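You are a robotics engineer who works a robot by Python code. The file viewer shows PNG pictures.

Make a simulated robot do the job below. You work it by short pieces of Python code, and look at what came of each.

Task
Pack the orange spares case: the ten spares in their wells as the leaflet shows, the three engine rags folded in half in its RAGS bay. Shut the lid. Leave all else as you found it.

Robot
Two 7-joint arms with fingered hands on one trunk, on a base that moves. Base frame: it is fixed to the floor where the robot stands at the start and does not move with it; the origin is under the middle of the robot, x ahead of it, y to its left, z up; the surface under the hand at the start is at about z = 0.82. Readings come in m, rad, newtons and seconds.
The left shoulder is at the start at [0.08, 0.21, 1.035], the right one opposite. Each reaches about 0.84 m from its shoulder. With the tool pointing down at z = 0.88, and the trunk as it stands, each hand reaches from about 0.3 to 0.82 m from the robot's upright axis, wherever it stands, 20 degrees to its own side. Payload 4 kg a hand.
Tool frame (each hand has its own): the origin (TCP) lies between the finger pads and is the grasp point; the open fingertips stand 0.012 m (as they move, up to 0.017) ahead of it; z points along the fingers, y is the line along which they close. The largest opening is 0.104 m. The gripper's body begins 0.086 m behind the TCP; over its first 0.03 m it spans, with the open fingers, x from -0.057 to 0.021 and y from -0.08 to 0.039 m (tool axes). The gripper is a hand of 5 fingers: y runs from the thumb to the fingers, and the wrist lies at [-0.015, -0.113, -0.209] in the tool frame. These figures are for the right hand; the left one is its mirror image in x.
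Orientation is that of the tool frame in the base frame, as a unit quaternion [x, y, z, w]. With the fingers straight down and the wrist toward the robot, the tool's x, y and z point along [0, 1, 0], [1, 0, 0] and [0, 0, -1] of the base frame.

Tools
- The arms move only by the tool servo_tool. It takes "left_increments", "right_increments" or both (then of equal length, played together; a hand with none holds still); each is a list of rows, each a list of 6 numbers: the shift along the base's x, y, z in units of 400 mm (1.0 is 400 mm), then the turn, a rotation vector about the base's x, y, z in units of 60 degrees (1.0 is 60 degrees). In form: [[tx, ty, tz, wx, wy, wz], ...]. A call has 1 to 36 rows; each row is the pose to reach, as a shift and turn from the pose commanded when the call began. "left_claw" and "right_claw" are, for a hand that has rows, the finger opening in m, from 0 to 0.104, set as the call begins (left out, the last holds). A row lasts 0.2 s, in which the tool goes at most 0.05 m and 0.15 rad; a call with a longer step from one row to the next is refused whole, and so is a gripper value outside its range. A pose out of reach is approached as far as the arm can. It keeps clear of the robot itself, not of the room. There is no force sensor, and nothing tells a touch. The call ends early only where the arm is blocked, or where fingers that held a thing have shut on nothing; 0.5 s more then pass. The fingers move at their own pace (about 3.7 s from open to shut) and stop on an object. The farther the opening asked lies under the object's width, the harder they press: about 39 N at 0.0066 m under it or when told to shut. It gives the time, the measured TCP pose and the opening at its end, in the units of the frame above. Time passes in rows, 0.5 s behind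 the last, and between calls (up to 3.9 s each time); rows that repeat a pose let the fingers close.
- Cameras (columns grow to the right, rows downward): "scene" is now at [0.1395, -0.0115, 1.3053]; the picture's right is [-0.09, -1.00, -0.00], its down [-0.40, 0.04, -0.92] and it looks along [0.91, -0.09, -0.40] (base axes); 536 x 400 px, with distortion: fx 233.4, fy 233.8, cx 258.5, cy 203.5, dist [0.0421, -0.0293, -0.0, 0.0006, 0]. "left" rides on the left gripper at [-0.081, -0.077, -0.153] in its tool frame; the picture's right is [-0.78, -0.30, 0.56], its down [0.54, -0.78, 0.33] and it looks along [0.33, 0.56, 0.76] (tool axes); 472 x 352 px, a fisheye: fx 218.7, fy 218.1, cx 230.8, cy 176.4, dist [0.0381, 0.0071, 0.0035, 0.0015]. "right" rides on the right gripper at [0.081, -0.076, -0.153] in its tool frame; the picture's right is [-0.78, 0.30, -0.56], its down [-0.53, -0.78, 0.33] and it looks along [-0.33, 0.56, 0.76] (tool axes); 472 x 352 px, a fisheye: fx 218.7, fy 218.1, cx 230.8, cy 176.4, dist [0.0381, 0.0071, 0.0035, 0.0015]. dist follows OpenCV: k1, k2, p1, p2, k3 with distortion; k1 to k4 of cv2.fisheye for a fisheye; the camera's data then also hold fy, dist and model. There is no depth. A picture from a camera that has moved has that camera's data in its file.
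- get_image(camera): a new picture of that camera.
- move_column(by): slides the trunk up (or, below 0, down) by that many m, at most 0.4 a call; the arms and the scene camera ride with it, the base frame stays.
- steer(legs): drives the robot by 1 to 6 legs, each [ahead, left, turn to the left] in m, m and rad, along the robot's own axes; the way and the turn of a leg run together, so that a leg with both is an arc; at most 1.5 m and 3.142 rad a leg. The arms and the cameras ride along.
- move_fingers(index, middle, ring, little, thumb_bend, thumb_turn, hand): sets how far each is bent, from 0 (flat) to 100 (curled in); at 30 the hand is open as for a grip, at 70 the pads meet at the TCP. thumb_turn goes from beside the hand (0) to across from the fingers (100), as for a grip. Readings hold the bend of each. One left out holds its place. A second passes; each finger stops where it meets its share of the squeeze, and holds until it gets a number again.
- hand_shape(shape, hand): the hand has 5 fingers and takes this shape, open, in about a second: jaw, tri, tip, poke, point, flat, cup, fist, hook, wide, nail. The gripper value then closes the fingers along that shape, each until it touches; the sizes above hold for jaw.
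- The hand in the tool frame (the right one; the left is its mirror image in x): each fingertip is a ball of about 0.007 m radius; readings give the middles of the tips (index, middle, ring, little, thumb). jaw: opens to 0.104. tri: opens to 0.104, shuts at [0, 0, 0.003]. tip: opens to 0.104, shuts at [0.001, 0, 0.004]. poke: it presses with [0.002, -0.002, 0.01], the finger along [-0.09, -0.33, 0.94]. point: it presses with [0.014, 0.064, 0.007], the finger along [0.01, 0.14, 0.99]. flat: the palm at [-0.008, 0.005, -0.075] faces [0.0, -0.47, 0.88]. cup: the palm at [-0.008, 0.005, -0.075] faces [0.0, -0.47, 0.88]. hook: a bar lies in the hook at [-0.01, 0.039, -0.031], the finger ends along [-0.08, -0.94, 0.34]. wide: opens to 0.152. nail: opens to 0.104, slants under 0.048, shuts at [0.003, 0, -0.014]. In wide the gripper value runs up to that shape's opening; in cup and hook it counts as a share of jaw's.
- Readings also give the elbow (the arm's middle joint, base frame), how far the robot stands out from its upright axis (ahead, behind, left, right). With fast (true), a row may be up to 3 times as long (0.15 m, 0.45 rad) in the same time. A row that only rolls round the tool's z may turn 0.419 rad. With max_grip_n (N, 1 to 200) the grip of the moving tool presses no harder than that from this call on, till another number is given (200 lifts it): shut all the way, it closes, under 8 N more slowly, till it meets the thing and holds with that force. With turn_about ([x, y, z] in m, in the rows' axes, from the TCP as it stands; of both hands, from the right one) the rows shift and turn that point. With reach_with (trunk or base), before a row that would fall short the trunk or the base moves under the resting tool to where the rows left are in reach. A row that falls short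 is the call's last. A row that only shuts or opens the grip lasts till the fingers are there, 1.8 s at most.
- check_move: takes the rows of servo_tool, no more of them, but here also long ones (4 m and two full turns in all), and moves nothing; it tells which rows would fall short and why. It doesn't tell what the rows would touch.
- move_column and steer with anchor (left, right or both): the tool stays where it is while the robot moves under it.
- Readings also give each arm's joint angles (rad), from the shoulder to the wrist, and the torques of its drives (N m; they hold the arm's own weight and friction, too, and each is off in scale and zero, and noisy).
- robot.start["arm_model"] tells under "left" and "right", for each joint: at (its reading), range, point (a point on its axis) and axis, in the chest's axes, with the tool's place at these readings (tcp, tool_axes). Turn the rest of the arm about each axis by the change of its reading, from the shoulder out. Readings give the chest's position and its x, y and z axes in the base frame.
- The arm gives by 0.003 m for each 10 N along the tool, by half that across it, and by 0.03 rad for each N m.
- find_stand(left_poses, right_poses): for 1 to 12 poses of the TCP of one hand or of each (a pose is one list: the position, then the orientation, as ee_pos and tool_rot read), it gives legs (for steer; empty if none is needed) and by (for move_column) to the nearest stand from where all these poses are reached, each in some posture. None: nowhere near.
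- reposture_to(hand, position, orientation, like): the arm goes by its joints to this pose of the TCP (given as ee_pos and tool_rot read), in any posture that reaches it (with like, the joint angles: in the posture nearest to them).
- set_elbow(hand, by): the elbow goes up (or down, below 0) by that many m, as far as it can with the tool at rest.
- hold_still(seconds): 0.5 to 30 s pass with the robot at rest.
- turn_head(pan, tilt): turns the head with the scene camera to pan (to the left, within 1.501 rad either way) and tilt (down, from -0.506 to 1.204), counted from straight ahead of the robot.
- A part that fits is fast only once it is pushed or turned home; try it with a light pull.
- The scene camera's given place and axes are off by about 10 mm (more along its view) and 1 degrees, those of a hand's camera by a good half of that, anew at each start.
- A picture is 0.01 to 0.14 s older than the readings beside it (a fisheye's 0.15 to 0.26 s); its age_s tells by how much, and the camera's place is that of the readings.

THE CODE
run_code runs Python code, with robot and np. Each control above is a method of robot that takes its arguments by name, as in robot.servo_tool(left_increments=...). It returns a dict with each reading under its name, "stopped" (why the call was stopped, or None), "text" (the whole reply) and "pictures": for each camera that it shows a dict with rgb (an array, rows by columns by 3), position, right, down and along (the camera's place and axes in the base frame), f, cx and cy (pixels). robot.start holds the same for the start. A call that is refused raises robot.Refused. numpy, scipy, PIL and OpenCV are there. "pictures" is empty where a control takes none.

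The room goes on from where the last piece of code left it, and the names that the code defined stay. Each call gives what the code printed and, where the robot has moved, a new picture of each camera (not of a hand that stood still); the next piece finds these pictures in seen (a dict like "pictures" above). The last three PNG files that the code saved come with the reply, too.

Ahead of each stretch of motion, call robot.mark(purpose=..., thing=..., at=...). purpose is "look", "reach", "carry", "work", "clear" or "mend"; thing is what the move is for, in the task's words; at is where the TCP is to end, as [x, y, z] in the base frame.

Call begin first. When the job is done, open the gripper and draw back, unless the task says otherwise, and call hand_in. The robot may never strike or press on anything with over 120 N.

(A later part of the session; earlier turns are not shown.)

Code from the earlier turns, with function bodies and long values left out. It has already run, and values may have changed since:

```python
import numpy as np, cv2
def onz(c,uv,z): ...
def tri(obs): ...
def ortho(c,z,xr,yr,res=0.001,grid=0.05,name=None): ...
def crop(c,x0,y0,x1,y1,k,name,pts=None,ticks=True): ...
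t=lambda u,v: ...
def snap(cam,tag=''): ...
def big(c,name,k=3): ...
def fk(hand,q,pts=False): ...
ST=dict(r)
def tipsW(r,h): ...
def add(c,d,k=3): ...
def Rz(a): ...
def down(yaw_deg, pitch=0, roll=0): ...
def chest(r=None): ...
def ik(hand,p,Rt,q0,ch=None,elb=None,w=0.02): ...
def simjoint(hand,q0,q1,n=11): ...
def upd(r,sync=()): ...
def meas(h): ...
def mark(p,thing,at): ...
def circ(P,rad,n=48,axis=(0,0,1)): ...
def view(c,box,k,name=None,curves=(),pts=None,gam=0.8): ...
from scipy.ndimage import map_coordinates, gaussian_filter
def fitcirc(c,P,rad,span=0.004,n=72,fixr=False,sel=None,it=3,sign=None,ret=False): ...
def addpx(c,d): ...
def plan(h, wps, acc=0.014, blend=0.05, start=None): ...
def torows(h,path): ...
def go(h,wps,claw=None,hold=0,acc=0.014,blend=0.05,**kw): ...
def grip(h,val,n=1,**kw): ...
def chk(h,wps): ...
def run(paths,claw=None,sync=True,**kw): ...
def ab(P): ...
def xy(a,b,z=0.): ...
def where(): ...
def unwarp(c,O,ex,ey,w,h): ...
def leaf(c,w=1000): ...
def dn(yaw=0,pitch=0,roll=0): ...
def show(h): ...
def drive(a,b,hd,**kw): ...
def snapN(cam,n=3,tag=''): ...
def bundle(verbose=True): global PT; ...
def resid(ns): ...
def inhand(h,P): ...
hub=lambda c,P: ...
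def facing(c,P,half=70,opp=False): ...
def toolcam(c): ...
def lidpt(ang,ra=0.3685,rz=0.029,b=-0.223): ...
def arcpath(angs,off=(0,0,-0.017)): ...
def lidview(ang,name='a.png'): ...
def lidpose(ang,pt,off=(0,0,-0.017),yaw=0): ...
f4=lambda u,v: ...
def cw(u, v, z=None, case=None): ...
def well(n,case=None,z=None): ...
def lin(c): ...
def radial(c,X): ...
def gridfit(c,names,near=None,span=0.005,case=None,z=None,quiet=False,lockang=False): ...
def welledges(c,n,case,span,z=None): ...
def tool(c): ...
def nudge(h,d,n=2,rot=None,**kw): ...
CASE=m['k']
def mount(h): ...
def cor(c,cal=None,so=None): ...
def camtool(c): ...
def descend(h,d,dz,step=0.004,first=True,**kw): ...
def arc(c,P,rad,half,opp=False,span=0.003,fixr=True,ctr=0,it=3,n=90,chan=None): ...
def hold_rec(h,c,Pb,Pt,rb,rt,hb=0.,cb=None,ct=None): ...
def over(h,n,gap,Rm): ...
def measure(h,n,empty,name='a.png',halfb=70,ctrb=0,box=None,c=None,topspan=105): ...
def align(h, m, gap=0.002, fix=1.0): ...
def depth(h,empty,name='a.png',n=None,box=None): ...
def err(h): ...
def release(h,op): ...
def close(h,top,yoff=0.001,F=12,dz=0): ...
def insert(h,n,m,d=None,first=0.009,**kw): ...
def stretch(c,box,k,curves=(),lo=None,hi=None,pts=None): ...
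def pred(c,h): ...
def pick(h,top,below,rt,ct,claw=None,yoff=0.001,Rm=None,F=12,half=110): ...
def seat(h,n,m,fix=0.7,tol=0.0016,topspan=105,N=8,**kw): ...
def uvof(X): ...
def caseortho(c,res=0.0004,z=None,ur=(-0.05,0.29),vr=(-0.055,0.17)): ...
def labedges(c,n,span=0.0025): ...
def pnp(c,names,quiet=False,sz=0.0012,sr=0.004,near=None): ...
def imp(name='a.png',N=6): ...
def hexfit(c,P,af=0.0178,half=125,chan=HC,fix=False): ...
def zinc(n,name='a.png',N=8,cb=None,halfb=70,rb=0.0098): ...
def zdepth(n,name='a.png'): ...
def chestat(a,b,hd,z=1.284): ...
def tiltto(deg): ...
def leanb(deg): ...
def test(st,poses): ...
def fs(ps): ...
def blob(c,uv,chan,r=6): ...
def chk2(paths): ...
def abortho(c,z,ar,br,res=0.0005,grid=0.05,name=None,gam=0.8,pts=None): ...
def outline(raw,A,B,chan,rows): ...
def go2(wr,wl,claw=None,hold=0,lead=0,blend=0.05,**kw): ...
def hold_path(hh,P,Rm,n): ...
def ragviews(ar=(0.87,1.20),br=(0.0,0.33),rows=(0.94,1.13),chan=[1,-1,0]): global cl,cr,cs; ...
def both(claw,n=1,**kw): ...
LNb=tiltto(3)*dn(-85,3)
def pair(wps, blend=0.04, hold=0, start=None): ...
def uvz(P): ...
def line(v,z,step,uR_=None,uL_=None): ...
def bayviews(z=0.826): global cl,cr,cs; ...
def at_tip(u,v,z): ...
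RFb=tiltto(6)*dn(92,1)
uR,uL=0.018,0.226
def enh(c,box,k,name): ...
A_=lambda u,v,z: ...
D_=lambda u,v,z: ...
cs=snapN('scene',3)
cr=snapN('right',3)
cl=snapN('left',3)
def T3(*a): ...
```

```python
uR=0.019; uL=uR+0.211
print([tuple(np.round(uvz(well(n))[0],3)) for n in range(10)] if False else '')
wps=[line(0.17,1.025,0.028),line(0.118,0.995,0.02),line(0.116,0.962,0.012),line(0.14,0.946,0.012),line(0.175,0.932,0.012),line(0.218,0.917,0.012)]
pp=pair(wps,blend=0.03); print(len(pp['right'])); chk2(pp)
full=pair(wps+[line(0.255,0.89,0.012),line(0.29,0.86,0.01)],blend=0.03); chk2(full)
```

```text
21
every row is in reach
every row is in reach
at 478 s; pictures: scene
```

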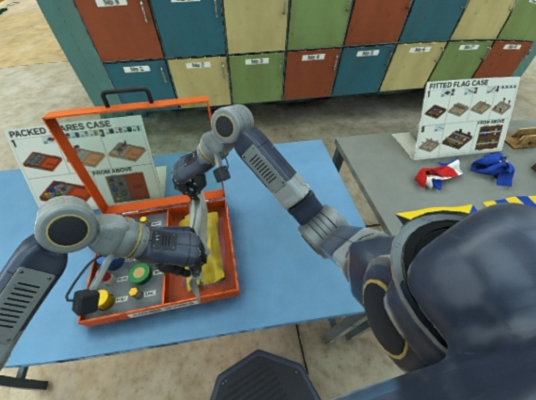

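```python
mark('carry','white engine rag',cw(uR,0.29,0.86))
try: r=run(pp,sync=False)
except RuntimeError as e: print('stopped',e)
for h in ('left','right'): show(h); print(uvz(meas(h)[0]), err(h))
cs=snapN('scene',3); cr=snapN('right',3); cl=snapN('left',3)
view(cs,(100,140,280,340),4,'a.png')
view(cr,(0,40,320,330),3,'b.png')
view(cl,(80,130,400,352),3,'c.png')
```

```text
left ab [ 1.0612 -0.1429  0.9173] ypr [-85.2   3.2   3. ] open 0.0 q [0.63, 0.806, -1.337, 1.501, 1.4, -1.342, -1.175] elb [ 1.342 -0.385  1.072] chest 1.2834 t 482.7
[[0.231 0.219 0.917]] [0.3646 0.7592 0.3   ]
right ab [ 0.851  -0.156   0.9171] ypr [92.   0.8 -5.9] open 0.0 q [0.15, 0.874, -0.637, 0.92, 0.953, -1.196, -1.0] elb [1.076 0.162 1.079] chest 1.2834 t 482.7
[[0.02  0.218 0.917]] [0.8153 0.5588 0.1   ]
at 483 s; pictures: scene, right, left, a.png, b.png, c.png
```

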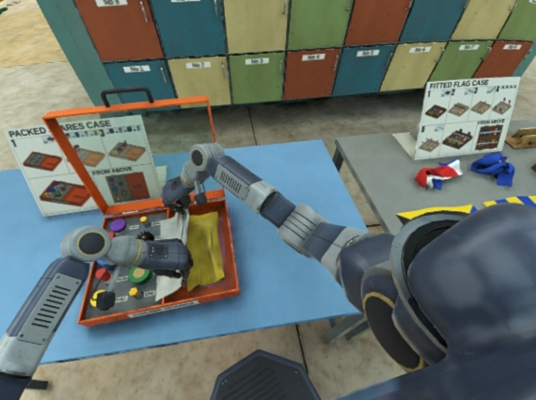

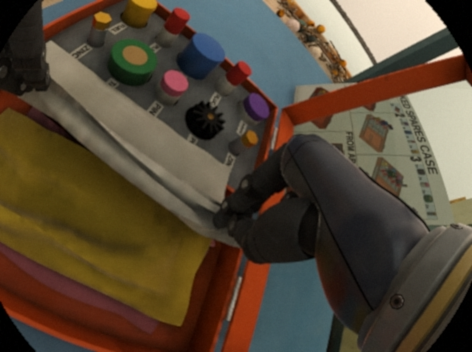

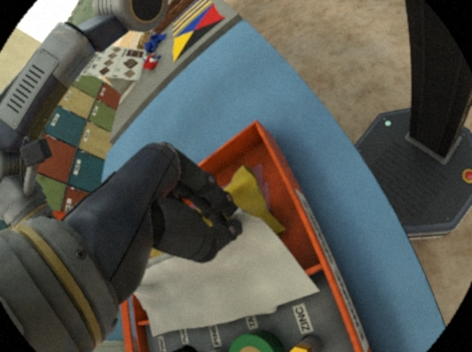

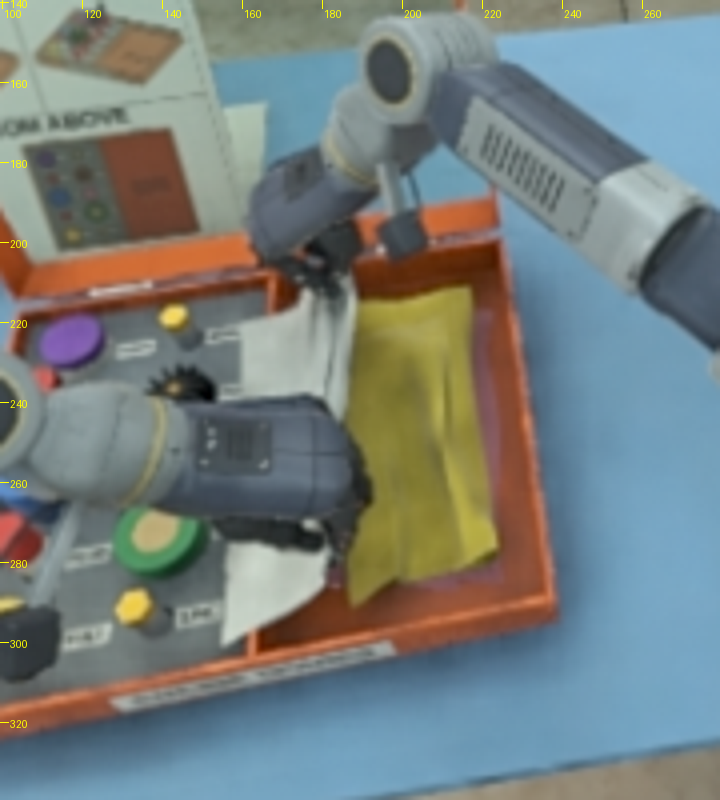

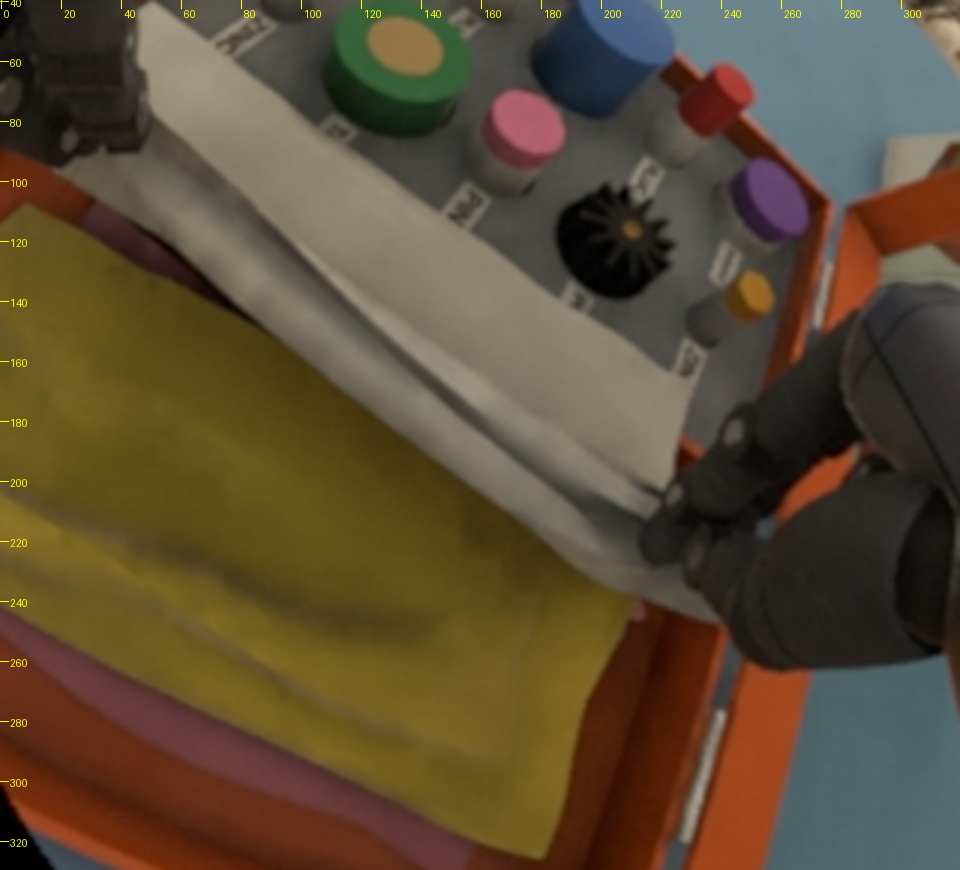

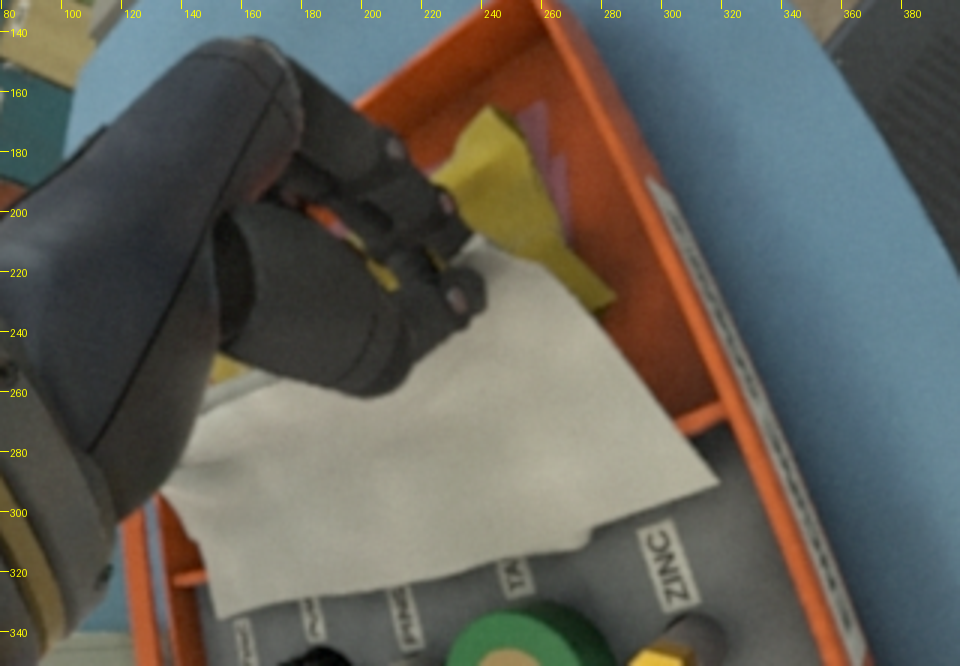

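```python
print(T3((cs,(155,300.5)),(cl,(319,290))), T3((cs,(160,220.5)),(cl,(152,335.5)),(cr,(230,166))))
uR=0.017; uL=uR+0.211
pp=pair([line(0.257,0.893,0.012),line(0.294,0.858,0.010)],blend=0.03)
try: r=run(pp,sync=False)
except RuntimeError as e: print('stopped',e)
for h in ('left','right'): show(h); print(uvz(meas(h)[0]), err(h))
cs=snapN('scene',3); cr=snapN('right',3); cl=snapN('left',3)
view(cs,(100,140,280,340),4,'a.png')
view(cr,(0,20,320,330),3,'b.png')
view(cl,(80,130,400,352),3,'c.png')
```

```text
[[0.267 0.134 0.857]] [array([-0.,  0.]), array([-0.,  0.])]
[[0.007 0.132 0.865]] [array([-0.6, -0.4]), array([-0.4, -0.1]), array([-2. ,  0.8])]
[ 1.1227 -0.0831  0.8575] [ 0.8678 -0.1331  0.865 ]
left ab [ 1.0545 -0.0662  0.8575] ypr [-85.2   3.1   3. ] open 0.0 q [0.426, 0.712, -1.379, 1.37, 1.293, -1.141, -1.141] elb [ 1.319 -0.347  1.055] chest 1.2847 t 485.2
[[0.228 0.296 0.858]] [ 0.0924  1.6849 -0.5   ]
right ab [ 0.8438 -0.0791  0.858 ] ypr [91.9  0.8 -5.9] open 0.0 q [0.309, 0.737, -0.618, 0.927, 0.965, -1.187, -1.218] elb [1.103 0.198 1.052] chest 1.2847 t 485.2
[[0.017 0.296 0.858]] [0.0432 1.6845 0.    ]
at 485 s; pictures: scene, right, left, a.png, b.png, c.png
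```

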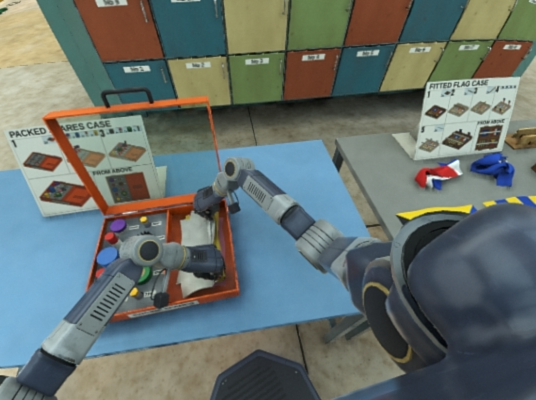

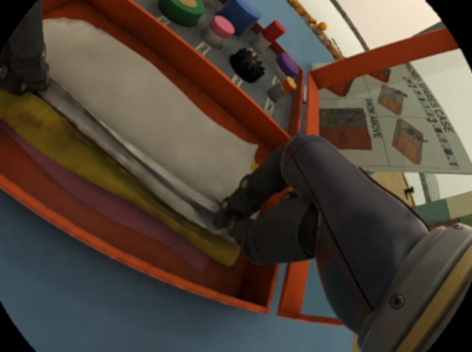

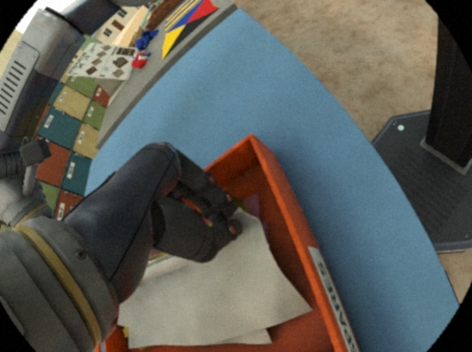

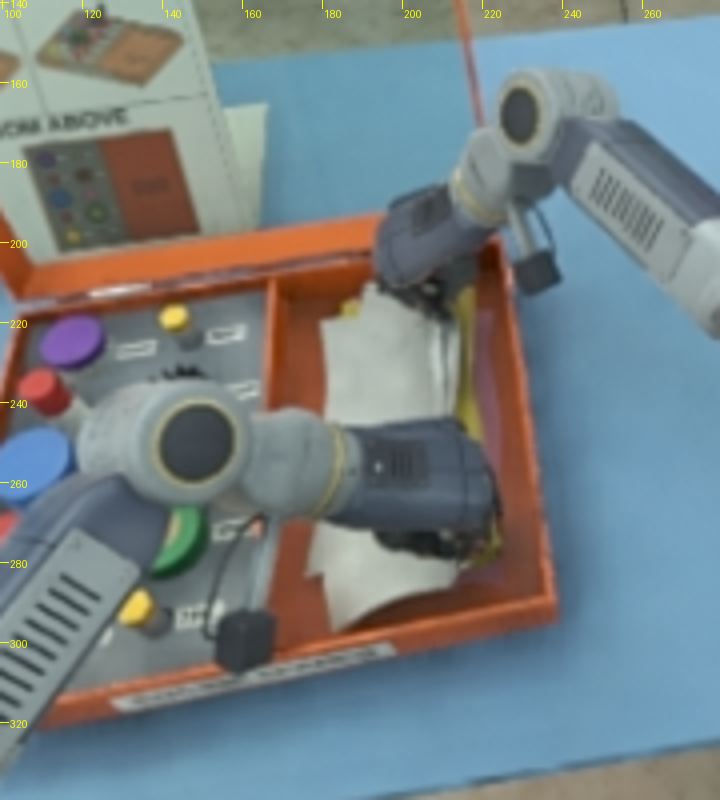

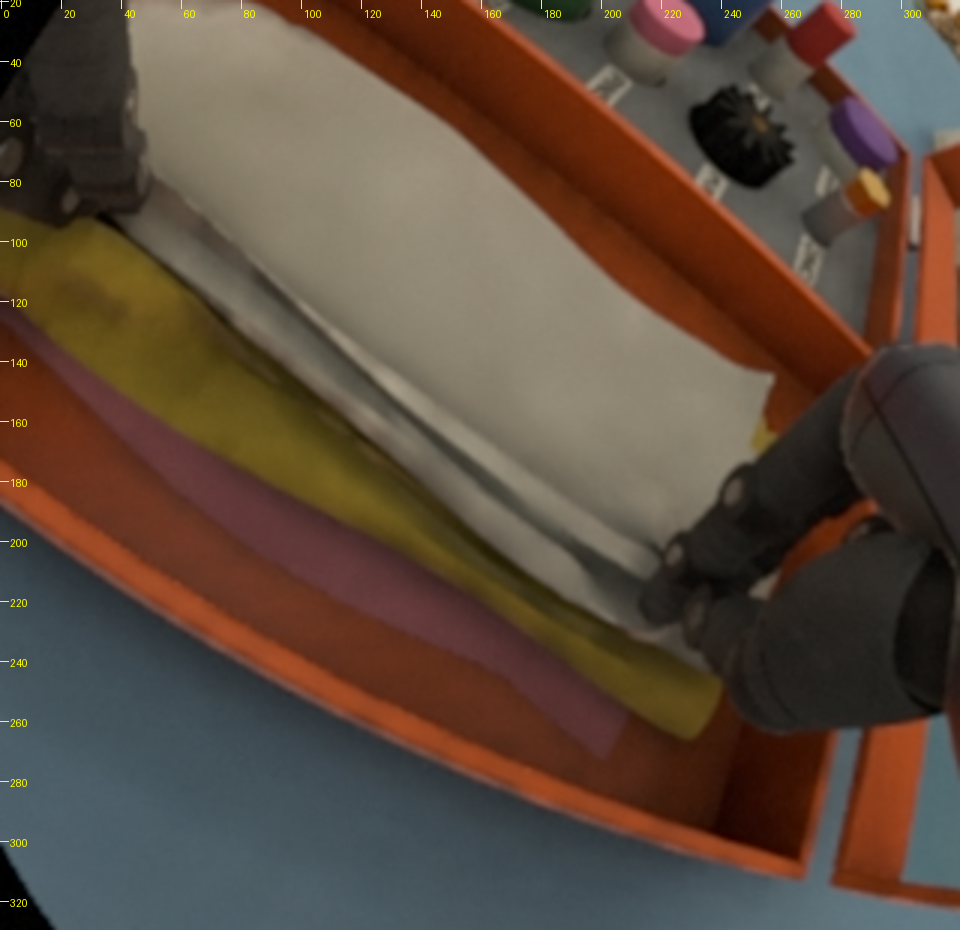

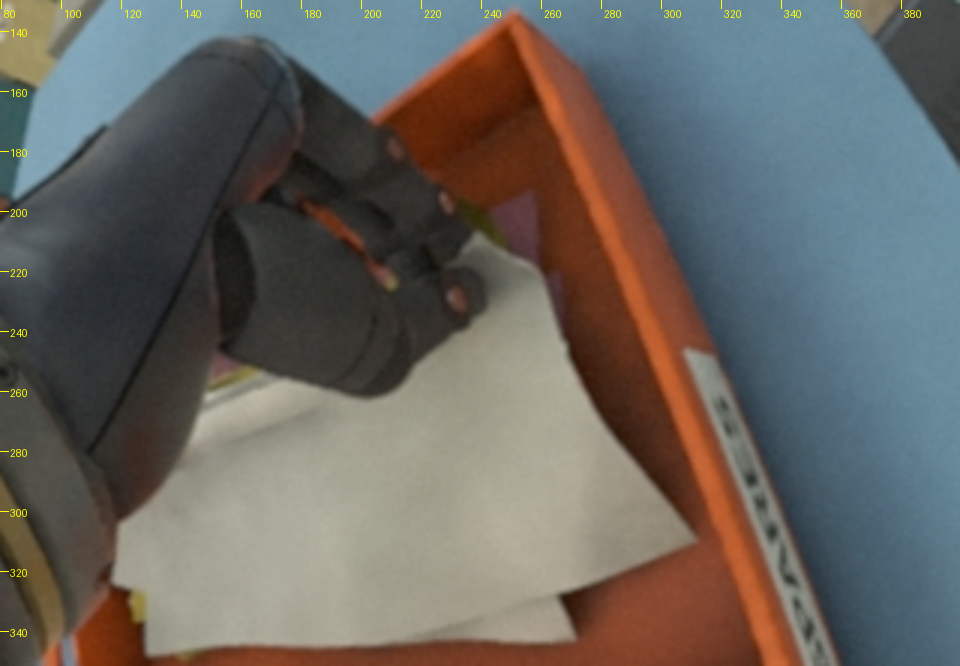

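```python
T3((cs,(182.3,297.5)),(cl,(312.5,310)))
T3((cs,(176,283)),(cl,(271.5,343)))
T3((cs,(179.3,219.6)),(cl,(128,348)),(cr,(257,144)))
T3((cs,(190.5,210.3)),(cl,(116.5,323.5)))
for uv in [(312.5,310),(271.5,343),(128,348),(116.5,323.5),(260,220),(237,207)]:
    print(uv, uvz(onz(cor(cl),uv,0.83)), uvz(onz(cor(cl),uv,0.84)))
enh(cl,(80,190,340,352),4,'a.png')
enh(cs,(160,195,240,310),8,'b.png')
```

```text
[[0.262 0.196 0.824]] [array([-0. , -0.1]), array([ 0.3, -0.1])]
[[0.217 0.179 0.826]] [array([0.1, 0. ]), array([-0.1,  0.2])]
[[0.004 0.193 0.848]] [array([ 0.2, -0.2]), array([-0.3,  0.7]), array([-1.1, -0.1])]
[[-0.028  0.232  0.846]] [array([0.3, 0.1]), array([-0.2,  0.6])]
(312.5, 310) [[0.264 0.197 0.83 ]] [[0.267 0.197 0.84 ]]
(271.5, 343) [[0.22 0.18 0.83]] [[0.226 0.181 0.84 ]]
(128, 348) [[-0.031  0.193  0.83 ]] [[-0.011  0.193  0.84 ]]
(116.5, 323.5) [[-0.063  0.235  0.83 ]] [[-0.041  0.233  0.84 ]]
(260, 220) [[0.247 0.289 0.83 ]] [[0.252 0.285 0.84 ]]
(237, 207) [[0.228 0.315 0.83 ]] [[0.233 0.309 0.84 ]]
at 485 s; pictures: a.png, b.png
```

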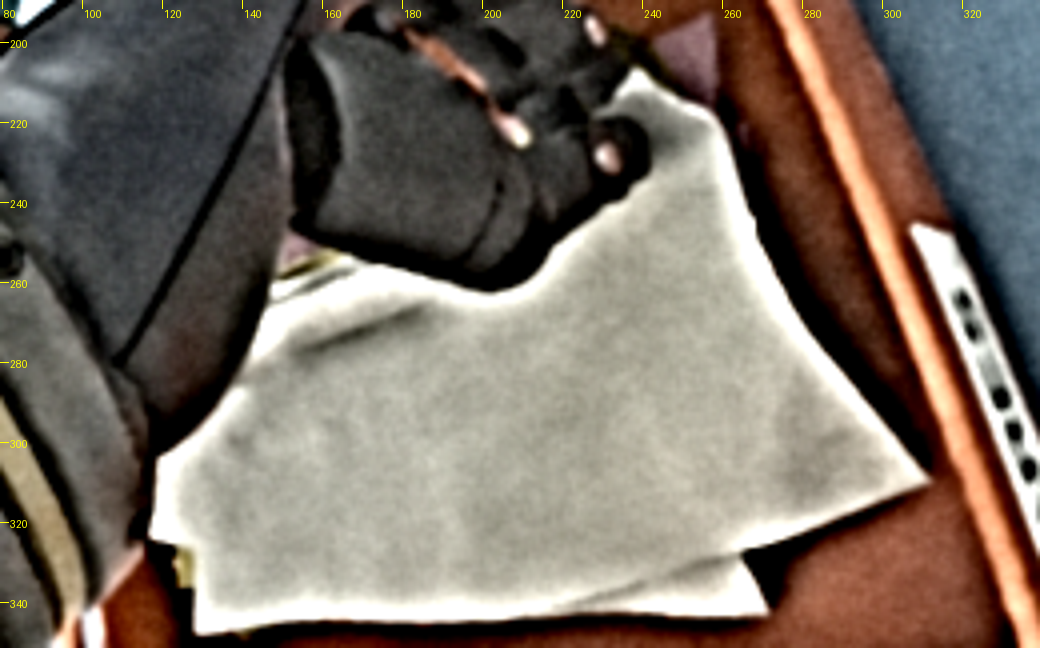

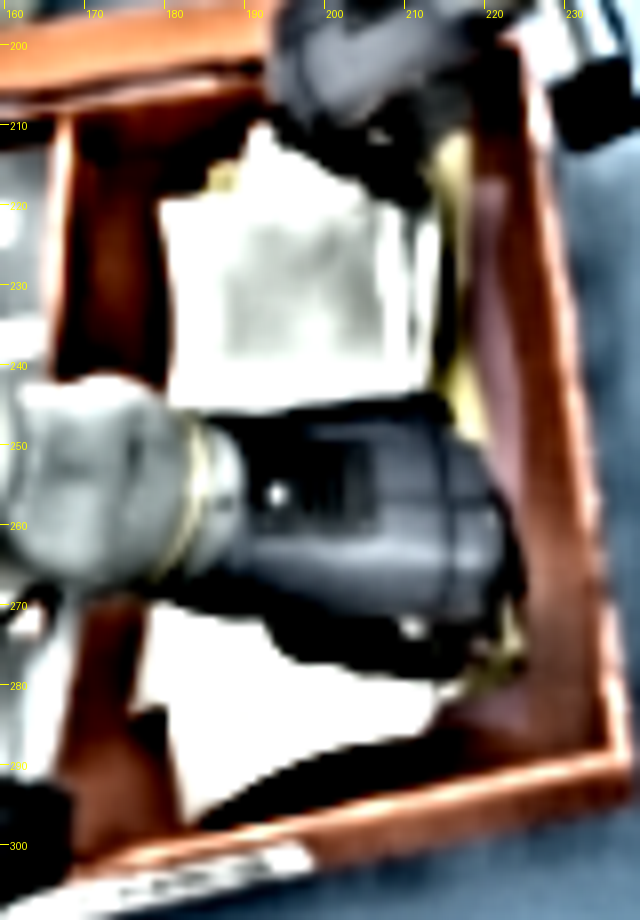

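```python
mark('clear','white engine rag',cw(uR,0.305,0.965))
p0={'right':hold_path('right',cw(uR,0.298,0.853),RFb,2)+[], 'left':hold_path('left',cw(uL,0.297,0.851),LNb,2)}
a=[(cw(uR,0.297,0.854),RFb),(cw(uR,0.299,0.852),RFb),(cw(uR-0.001,0.301,0.852),RFb),(cw(uR-0.002,0.303,0.852),RFb),(cw(uR-0.003,0.305,0.852),RFb),(cw(uR-0.004,0.307,0.853),RFb),(cw(uR-0.004,0.309,0.858),RFb),(cw(uR-0.004,0.311,0.868),RFb),(cw(uR-0.002,0.312,0.884),RFb),(cw(uR+0.002,0.31,0.906),RFb),(cw(uR+0.008,0.305,0.93),RFb),(cw(uR+0.013,0.302,0.95),RFb),(cw(uR+0.015,0.30,0.96),RFb)]
b=[(cw(uL,0.296,0.853),LNb),(cw(uL,0.297,0.851),LNb),(cw(uL,0.298,0.851),LNb),(cw(uL,0.299,0.851),LNb),(cw(uL,0.300,0.851),LNb),(cw(uL,0.301,0.853),LNb),(cw(uL,0.303,0.858),LNb),(cw(uL,0.304,0.868),LNb),(cw(uL,0.304,0.884),LNb),(cw(uL,0.298,0.906),LNb),(cw(uL-0.002,0.285,0.93),LNb),(cw(uL-0.004,0.27,0.95),LNb),(cw(uL-0.005,0.26,0.96),LNb)]
try: r=run({'right':a,'left':b},{'right':0.028,'left':0.028},sync=False)
except RuntimeError as e: print('stopped',e)
for h in ('left','right'): show(h); print(uvz(meas(h)[0]), err(h))
bayviews(0.84)
view(cs,(140,170,260,320),6,'b.png')
enh(cl,(100,150,340,352),4,'c.png')
```

```text
left ab [ 1.052  -0.1012  0.9604] ypr [-85.2   3.2   3. ] open 0.0294 q [0.49, 0.876, -1.272, 1.552, 1.401, -1.344, -0.998] elb [ 1.307 -0.38   1.088] chest 1.2842 t 488.3
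[[0.224 0.261 0.96 ]] [0.6226 1.0192 0.4   ]
right ab [ 0.8589 -0.0725  0.9607] ypr [92.   0.7 -6. ] open 0.0282 q [0.379, 0.796, -0.632, 1.222, 0.953, -1.424, -0.995] elb [1.091 0.211 1.063] chest 1.2842 t 488.3
[[0.033 0.301 0.961]] [0.5357 1.376  0.7   ]
at 488 s; pictures: scene, right, left, a.png, b.png, c.png
```

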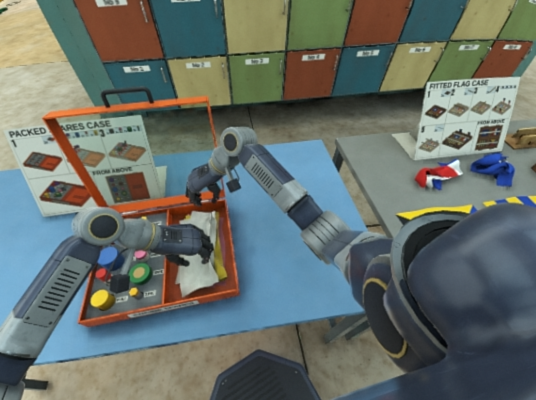

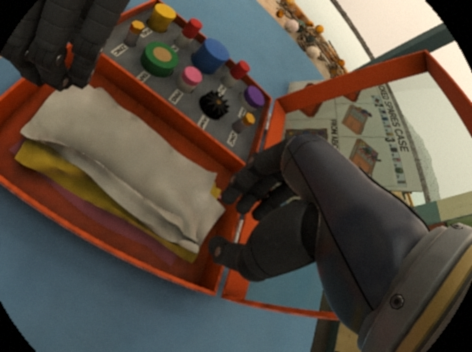

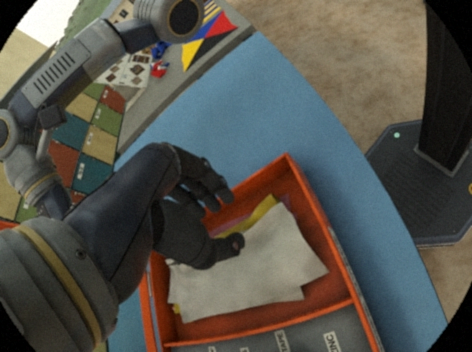

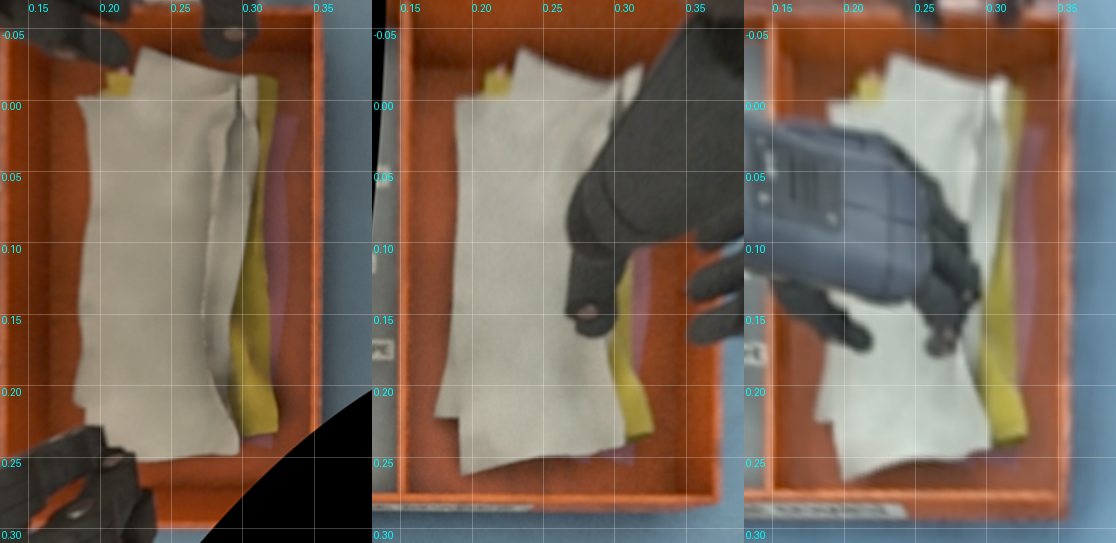

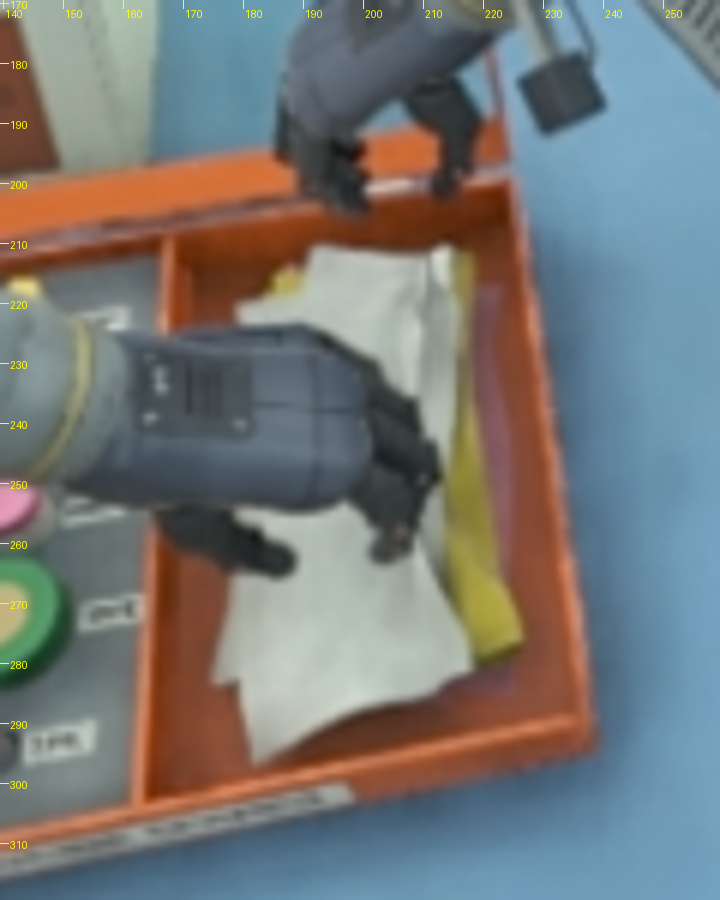

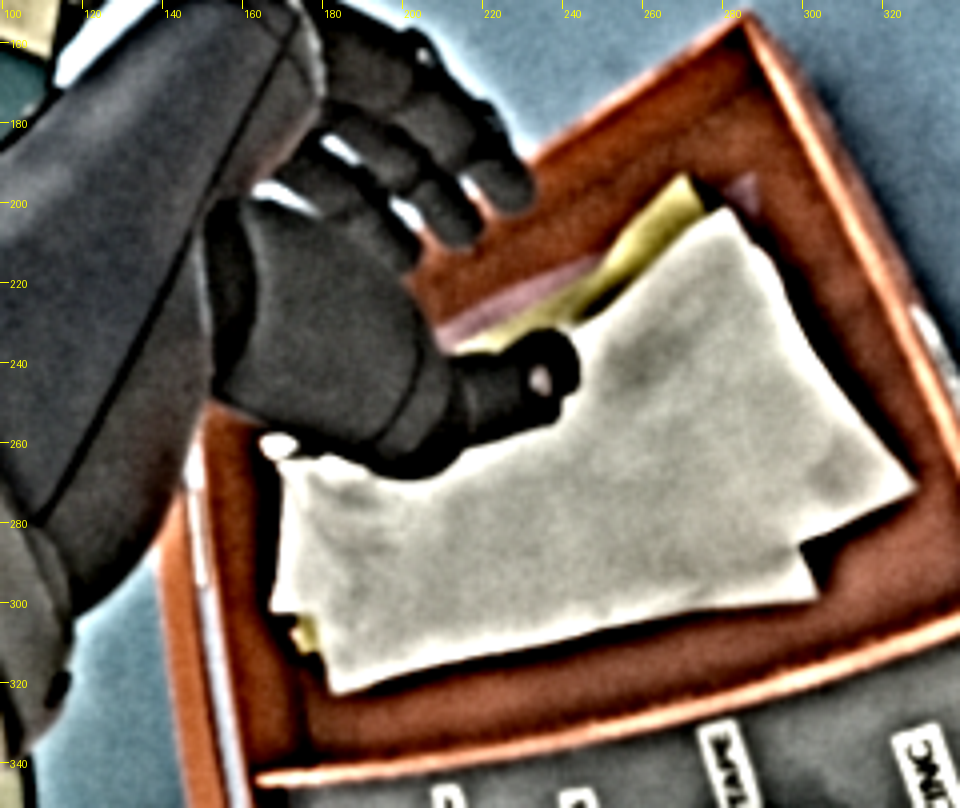

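```python
cr=snapN('right',8)
def sharp(c,box,k,name,lo=None,hi=None,amt=1.5):
    im=np.asarray(c['rgb']).astype(float); g=im.mean(2); hp=g-gaussian_filter(g,3)
    o=im+amt*hp[...,None]; sub=o[box[1]:box[3],box[0]:box[2]]
    lo=np.percentile(sub,1) if lo is None else lo; hi=np.percentile(sub,99.9) if hi is None else hi
    d=dict(c); d['rgb']=np.clip((o-lo)/(hi-lo)*255,0,255).astype('uint8'); return crop(d,*box,k,name)
sharp(cr,(5,70,245,280),5,'a.png')
sharp(cr,(140,170,240,270),10,'b.png')
cs=snapN('scene',8)
sharp(cs,(170,200,230,300),10,'c.png')
```

```text
at 488 s; pictures: a.png, b.png, c.png
```

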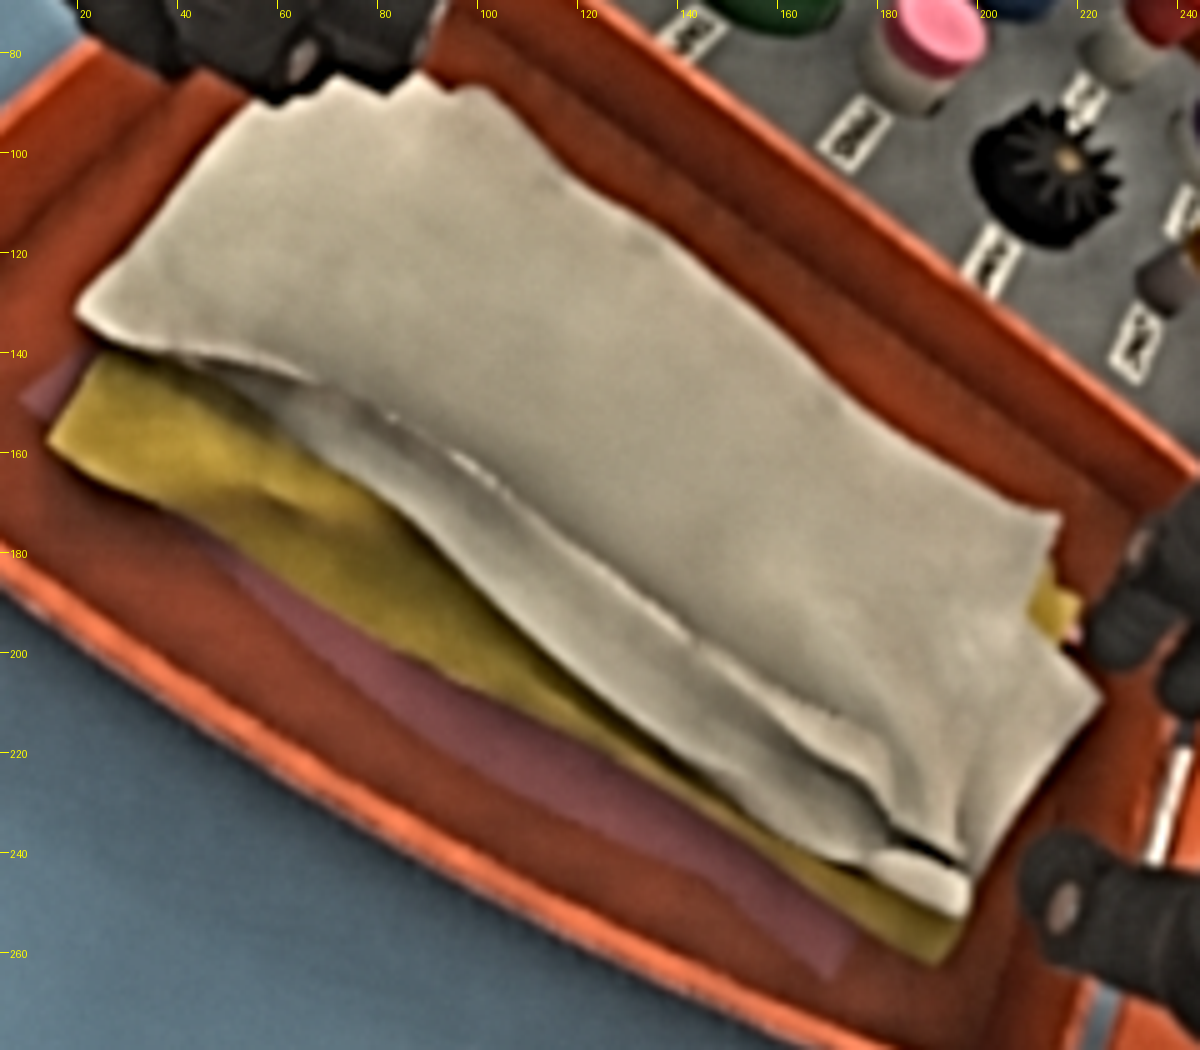

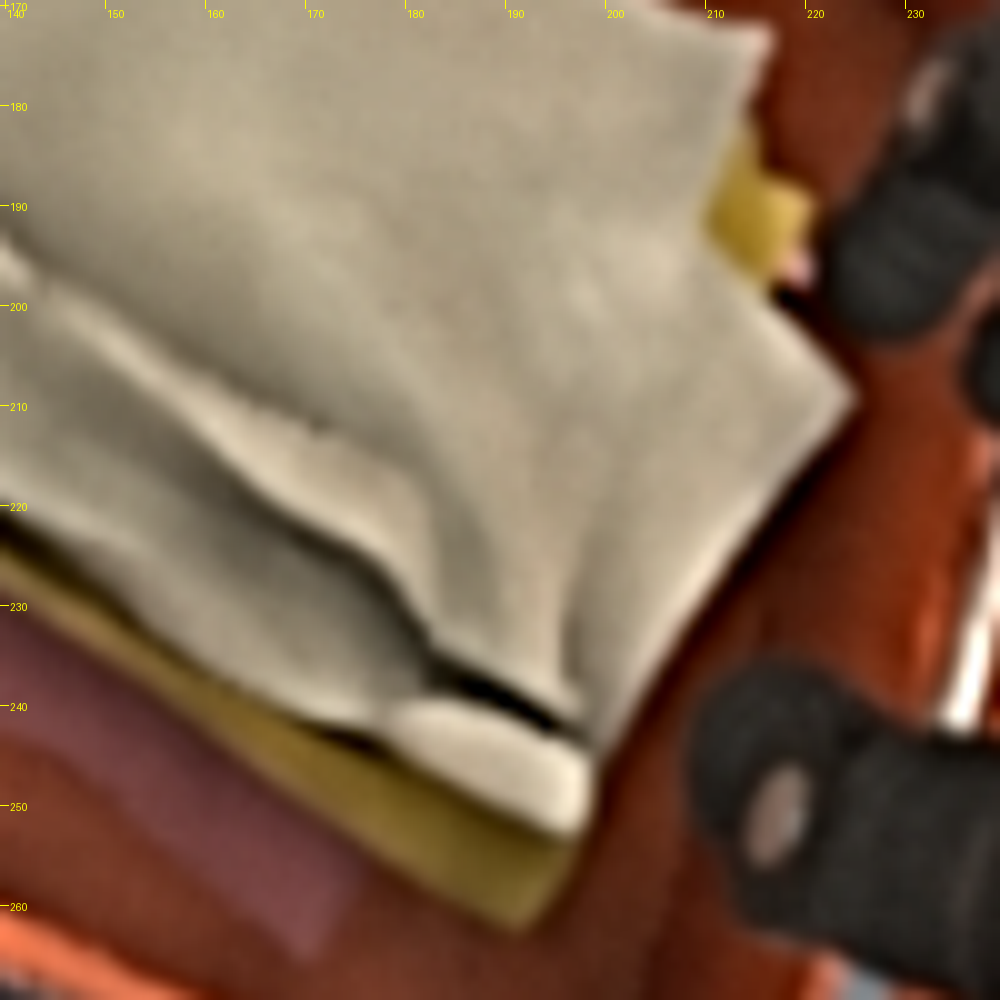

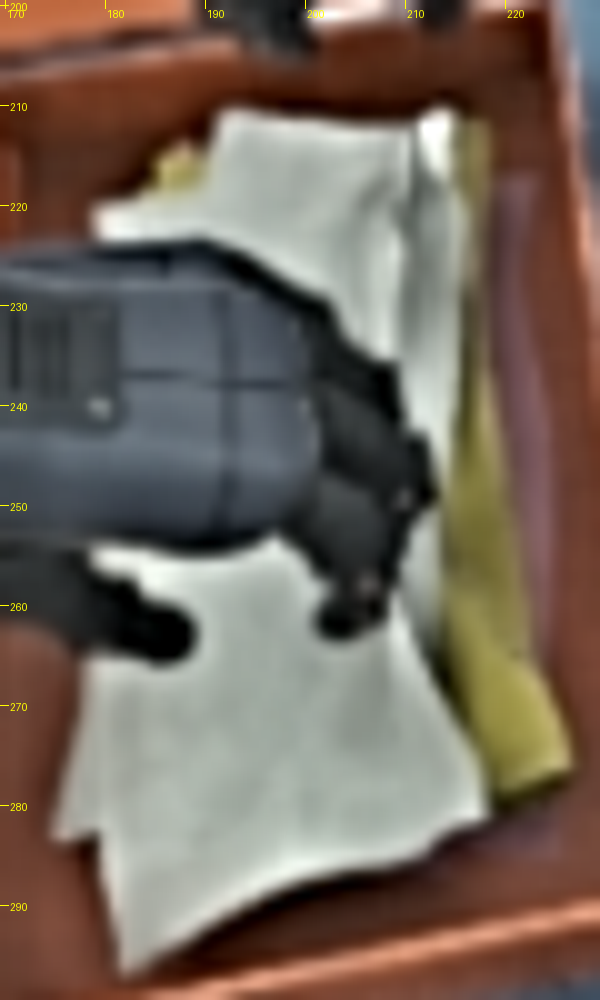

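```python
import linecache,re
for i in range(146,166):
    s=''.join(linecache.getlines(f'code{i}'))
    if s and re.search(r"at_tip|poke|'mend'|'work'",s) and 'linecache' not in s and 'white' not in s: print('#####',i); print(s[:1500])
print(ST['left_fingertips'],ST['right_fingertips'])
```

```text
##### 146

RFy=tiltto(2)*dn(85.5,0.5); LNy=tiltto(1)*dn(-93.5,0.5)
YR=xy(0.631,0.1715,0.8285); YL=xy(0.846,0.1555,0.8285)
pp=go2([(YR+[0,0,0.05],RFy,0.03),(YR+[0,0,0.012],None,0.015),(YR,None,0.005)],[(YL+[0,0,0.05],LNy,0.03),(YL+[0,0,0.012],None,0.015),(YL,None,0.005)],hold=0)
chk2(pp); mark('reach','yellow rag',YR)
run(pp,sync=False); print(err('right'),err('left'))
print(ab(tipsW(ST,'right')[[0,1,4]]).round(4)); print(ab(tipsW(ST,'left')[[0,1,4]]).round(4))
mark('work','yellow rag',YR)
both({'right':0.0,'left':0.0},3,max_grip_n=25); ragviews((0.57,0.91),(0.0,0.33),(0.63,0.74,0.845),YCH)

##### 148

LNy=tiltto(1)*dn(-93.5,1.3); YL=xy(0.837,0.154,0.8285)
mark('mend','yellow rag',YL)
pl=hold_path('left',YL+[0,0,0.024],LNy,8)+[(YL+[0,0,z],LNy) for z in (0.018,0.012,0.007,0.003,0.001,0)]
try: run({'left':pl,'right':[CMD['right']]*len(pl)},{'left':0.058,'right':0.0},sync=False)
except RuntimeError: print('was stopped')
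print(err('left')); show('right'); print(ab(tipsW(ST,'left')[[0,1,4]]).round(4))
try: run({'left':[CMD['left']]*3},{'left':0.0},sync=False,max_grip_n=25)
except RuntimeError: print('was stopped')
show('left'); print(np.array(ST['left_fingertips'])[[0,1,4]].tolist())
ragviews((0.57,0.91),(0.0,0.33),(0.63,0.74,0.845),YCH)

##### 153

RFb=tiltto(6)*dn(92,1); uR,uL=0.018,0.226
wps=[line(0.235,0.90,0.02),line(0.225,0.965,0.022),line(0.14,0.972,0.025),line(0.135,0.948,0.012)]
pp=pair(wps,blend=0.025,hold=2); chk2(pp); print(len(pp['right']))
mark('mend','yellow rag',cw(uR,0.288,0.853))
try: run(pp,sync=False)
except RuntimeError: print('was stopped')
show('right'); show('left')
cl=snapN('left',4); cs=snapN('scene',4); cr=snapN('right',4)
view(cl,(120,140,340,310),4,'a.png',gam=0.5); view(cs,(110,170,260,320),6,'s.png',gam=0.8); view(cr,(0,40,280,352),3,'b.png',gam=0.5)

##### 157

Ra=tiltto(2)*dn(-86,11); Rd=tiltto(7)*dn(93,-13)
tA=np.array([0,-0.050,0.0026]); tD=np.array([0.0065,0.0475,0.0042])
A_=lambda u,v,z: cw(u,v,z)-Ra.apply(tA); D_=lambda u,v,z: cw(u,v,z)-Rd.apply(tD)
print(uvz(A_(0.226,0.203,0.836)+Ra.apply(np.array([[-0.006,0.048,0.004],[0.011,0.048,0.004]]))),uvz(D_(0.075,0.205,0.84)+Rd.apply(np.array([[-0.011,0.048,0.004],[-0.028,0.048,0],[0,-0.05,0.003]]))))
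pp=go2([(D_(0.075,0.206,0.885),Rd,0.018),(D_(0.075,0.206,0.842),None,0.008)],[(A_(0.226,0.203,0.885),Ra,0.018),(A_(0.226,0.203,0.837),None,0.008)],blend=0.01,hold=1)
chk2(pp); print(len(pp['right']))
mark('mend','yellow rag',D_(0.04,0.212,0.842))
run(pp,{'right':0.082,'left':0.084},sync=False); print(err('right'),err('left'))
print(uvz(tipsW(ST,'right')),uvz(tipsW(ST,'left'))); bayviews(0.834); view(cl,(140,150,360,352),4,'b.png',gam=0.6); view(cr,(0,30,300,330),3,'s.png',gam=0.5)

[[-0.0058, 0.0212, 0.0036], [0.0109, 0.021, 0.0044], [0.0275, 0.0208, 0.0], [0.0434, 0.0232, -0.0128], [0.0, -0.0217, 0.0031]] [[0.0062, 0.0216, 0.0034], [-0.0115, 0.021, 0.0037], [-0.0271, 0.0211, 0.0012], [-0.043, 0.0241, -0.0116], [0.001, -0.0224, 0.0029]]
at 488 s; pictures: none, as the robot has not moved
```

```python
cl=snapN('left',4)
T3((cs,(174.5,283.3)),(cl,(303,299)))
T3((cs,(182,296.5)),(cl,(328,271)))
T3((cs,(178.7,219.8)),(cl,(182.5,322)),(cr,(216.5,172.5)))
T3((cs,(191.3,210.3)),(cl,(167,301.5)),(cr,(225,209)))
T3((cs,(218.2,280.6)),(cl,(281,201.5)),(cr,(19.5,131.5)))
T3((cs,(214.8,210.3)),(cr,(197,253)))
Ra=tiltto(2)*dn(-86,14); Rd=tiltto(12)*dn(93,13)
tA=np.array([0,-0.060,0.002]); tD=np.array([0.0005,-0.0355,0.003])
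A_=lambda u,v,z: cw(u,v,z)-Ra.apply(tA); D_=lambda u,v,z: cw(u,v,z)-Rd.apply(tD)
print(uvz(A_(0.212,0.182,0.832)+Ra.apply(np.array([[-0.006,0.059,0.003],[0.011,0.059,0.004],[0.028,0.06,0],[0,-0.068,-0.033],[-0.081,-0.077,-0.153]]))))
print(uvz(D_(-0.002,0.29,0.853)+Rd.apply(np.array([[0.006,0.035,0.004],[-0.011,0.035,0.004],[-0.028,0.035,0],[-0.043,0.036,-0.014],[-0.058,0.04,-0.06],[-0.058,-0.05,-0.1],[0,-0.05,-0.02]]))))
pp=go2([(D_(0.028,0.258,0.895),Rd,0.014),(D_(0.028,0.258,0.851),None,0.008)],[(A_(0.212,0.184,0.895),Ra,0.014),(A_(0.212,0.182,0.8315),None,0.008)],blend=0.012,hold=1)
chk2(pp); print(len(pp['right']))
```

```text
[[0.215 0.173 0.823]] [array([ 0. , -0.4]), array([ 0.8, -0.2])]
[[0.258 0.195 0.82 ]] [array([ 0. , -0.1]), array([ 0.2, -0. ])]
[[0.003 0.189 0.845]] [array([-0.1, -0.2]), array([-0.7,  0.6]), array([-1.4,  0.4])]
[[-0.032  0.233  0.844]] [array([ 0.1, -0.4]), array([-0.4,  0.6]), array([-1.7, -0.1])]
[[0.244 0.301 0.848]] [array([-0.7, -0.2]), array([0.1, 0.4]), array([-1.9,  1.3])]
[[-0.01   0.313  0.85 ]] [array([-0.6, -0.3]), array([-1.6,  1. ])]
[[0.218 0.298 0.86 ]
 [0.201 0.298 0.859]
 [0.184 0.298 0.864]
 [0.213 0.166 0.864]
 [0.299 0.128 0.975]]
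[[ 0.006  0.221  0.866]
 [-0.011  0.221  0.869]
 [-0.027  0.222  0.877]
 [-0.038  0.224  0.893]
 [-0.044  0.23   0.941]
 [-0.039  0.326  0.961]
 [ 0.002  0.309  0.872]]
every row is in reach
14
at 488 s; pictures: scene
```

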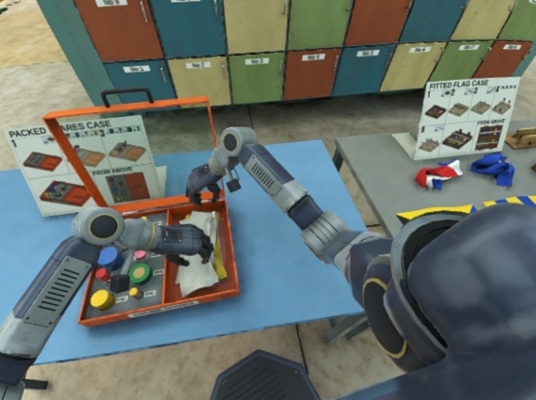

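```python
pp=go2([(D_(0.028,0.258,0.895),Rd,0.014),(D_(0.028,0.258,0.850),None,0.008)],[(A_(0.207,0.184,0.895),Ra,0.014),(A_(0.207,0.182,0.8315),None,0.008)],blend=0.012,hold=1)
mark('mend','white engine rag',D_(-0.002,0.29,0.853))
try: run(pp,{'right':0.055,'left':0.104},sync=False)
except RuntimeError: print('was stopped')
print(err('right'),err('left'))
print(uvz(tipsW(ST,'right')),uvz(tipsW(ST,'left'))); bayviews(0.84); view(cl,(140,150,360,352),4,'b.png',gam=0.8); sharp(cr,(0,30,300,330),3,'c.png')
```

```text
[ 0.1685  1.1493 -0.0053] [0.2737 1.3544 0.9136]
[[ 0.036  0.191  0.863]
 [ 0.019  0.19   0.866]
 [ 0.005  0.191  0.874]
 [-0.008  0.192  0.888]
 [ 0.028  0.26   0.85 ]] [[0.213 0.294 0.857]
 [0.197 0.298 0.859]
 [0.179 0.298 0.863]
 [0.165 0.292 0.882]
 [0.207 0.184 0.832]]
at 492 s; pictures: scene, right, left, a.png, b.png, c.png
```

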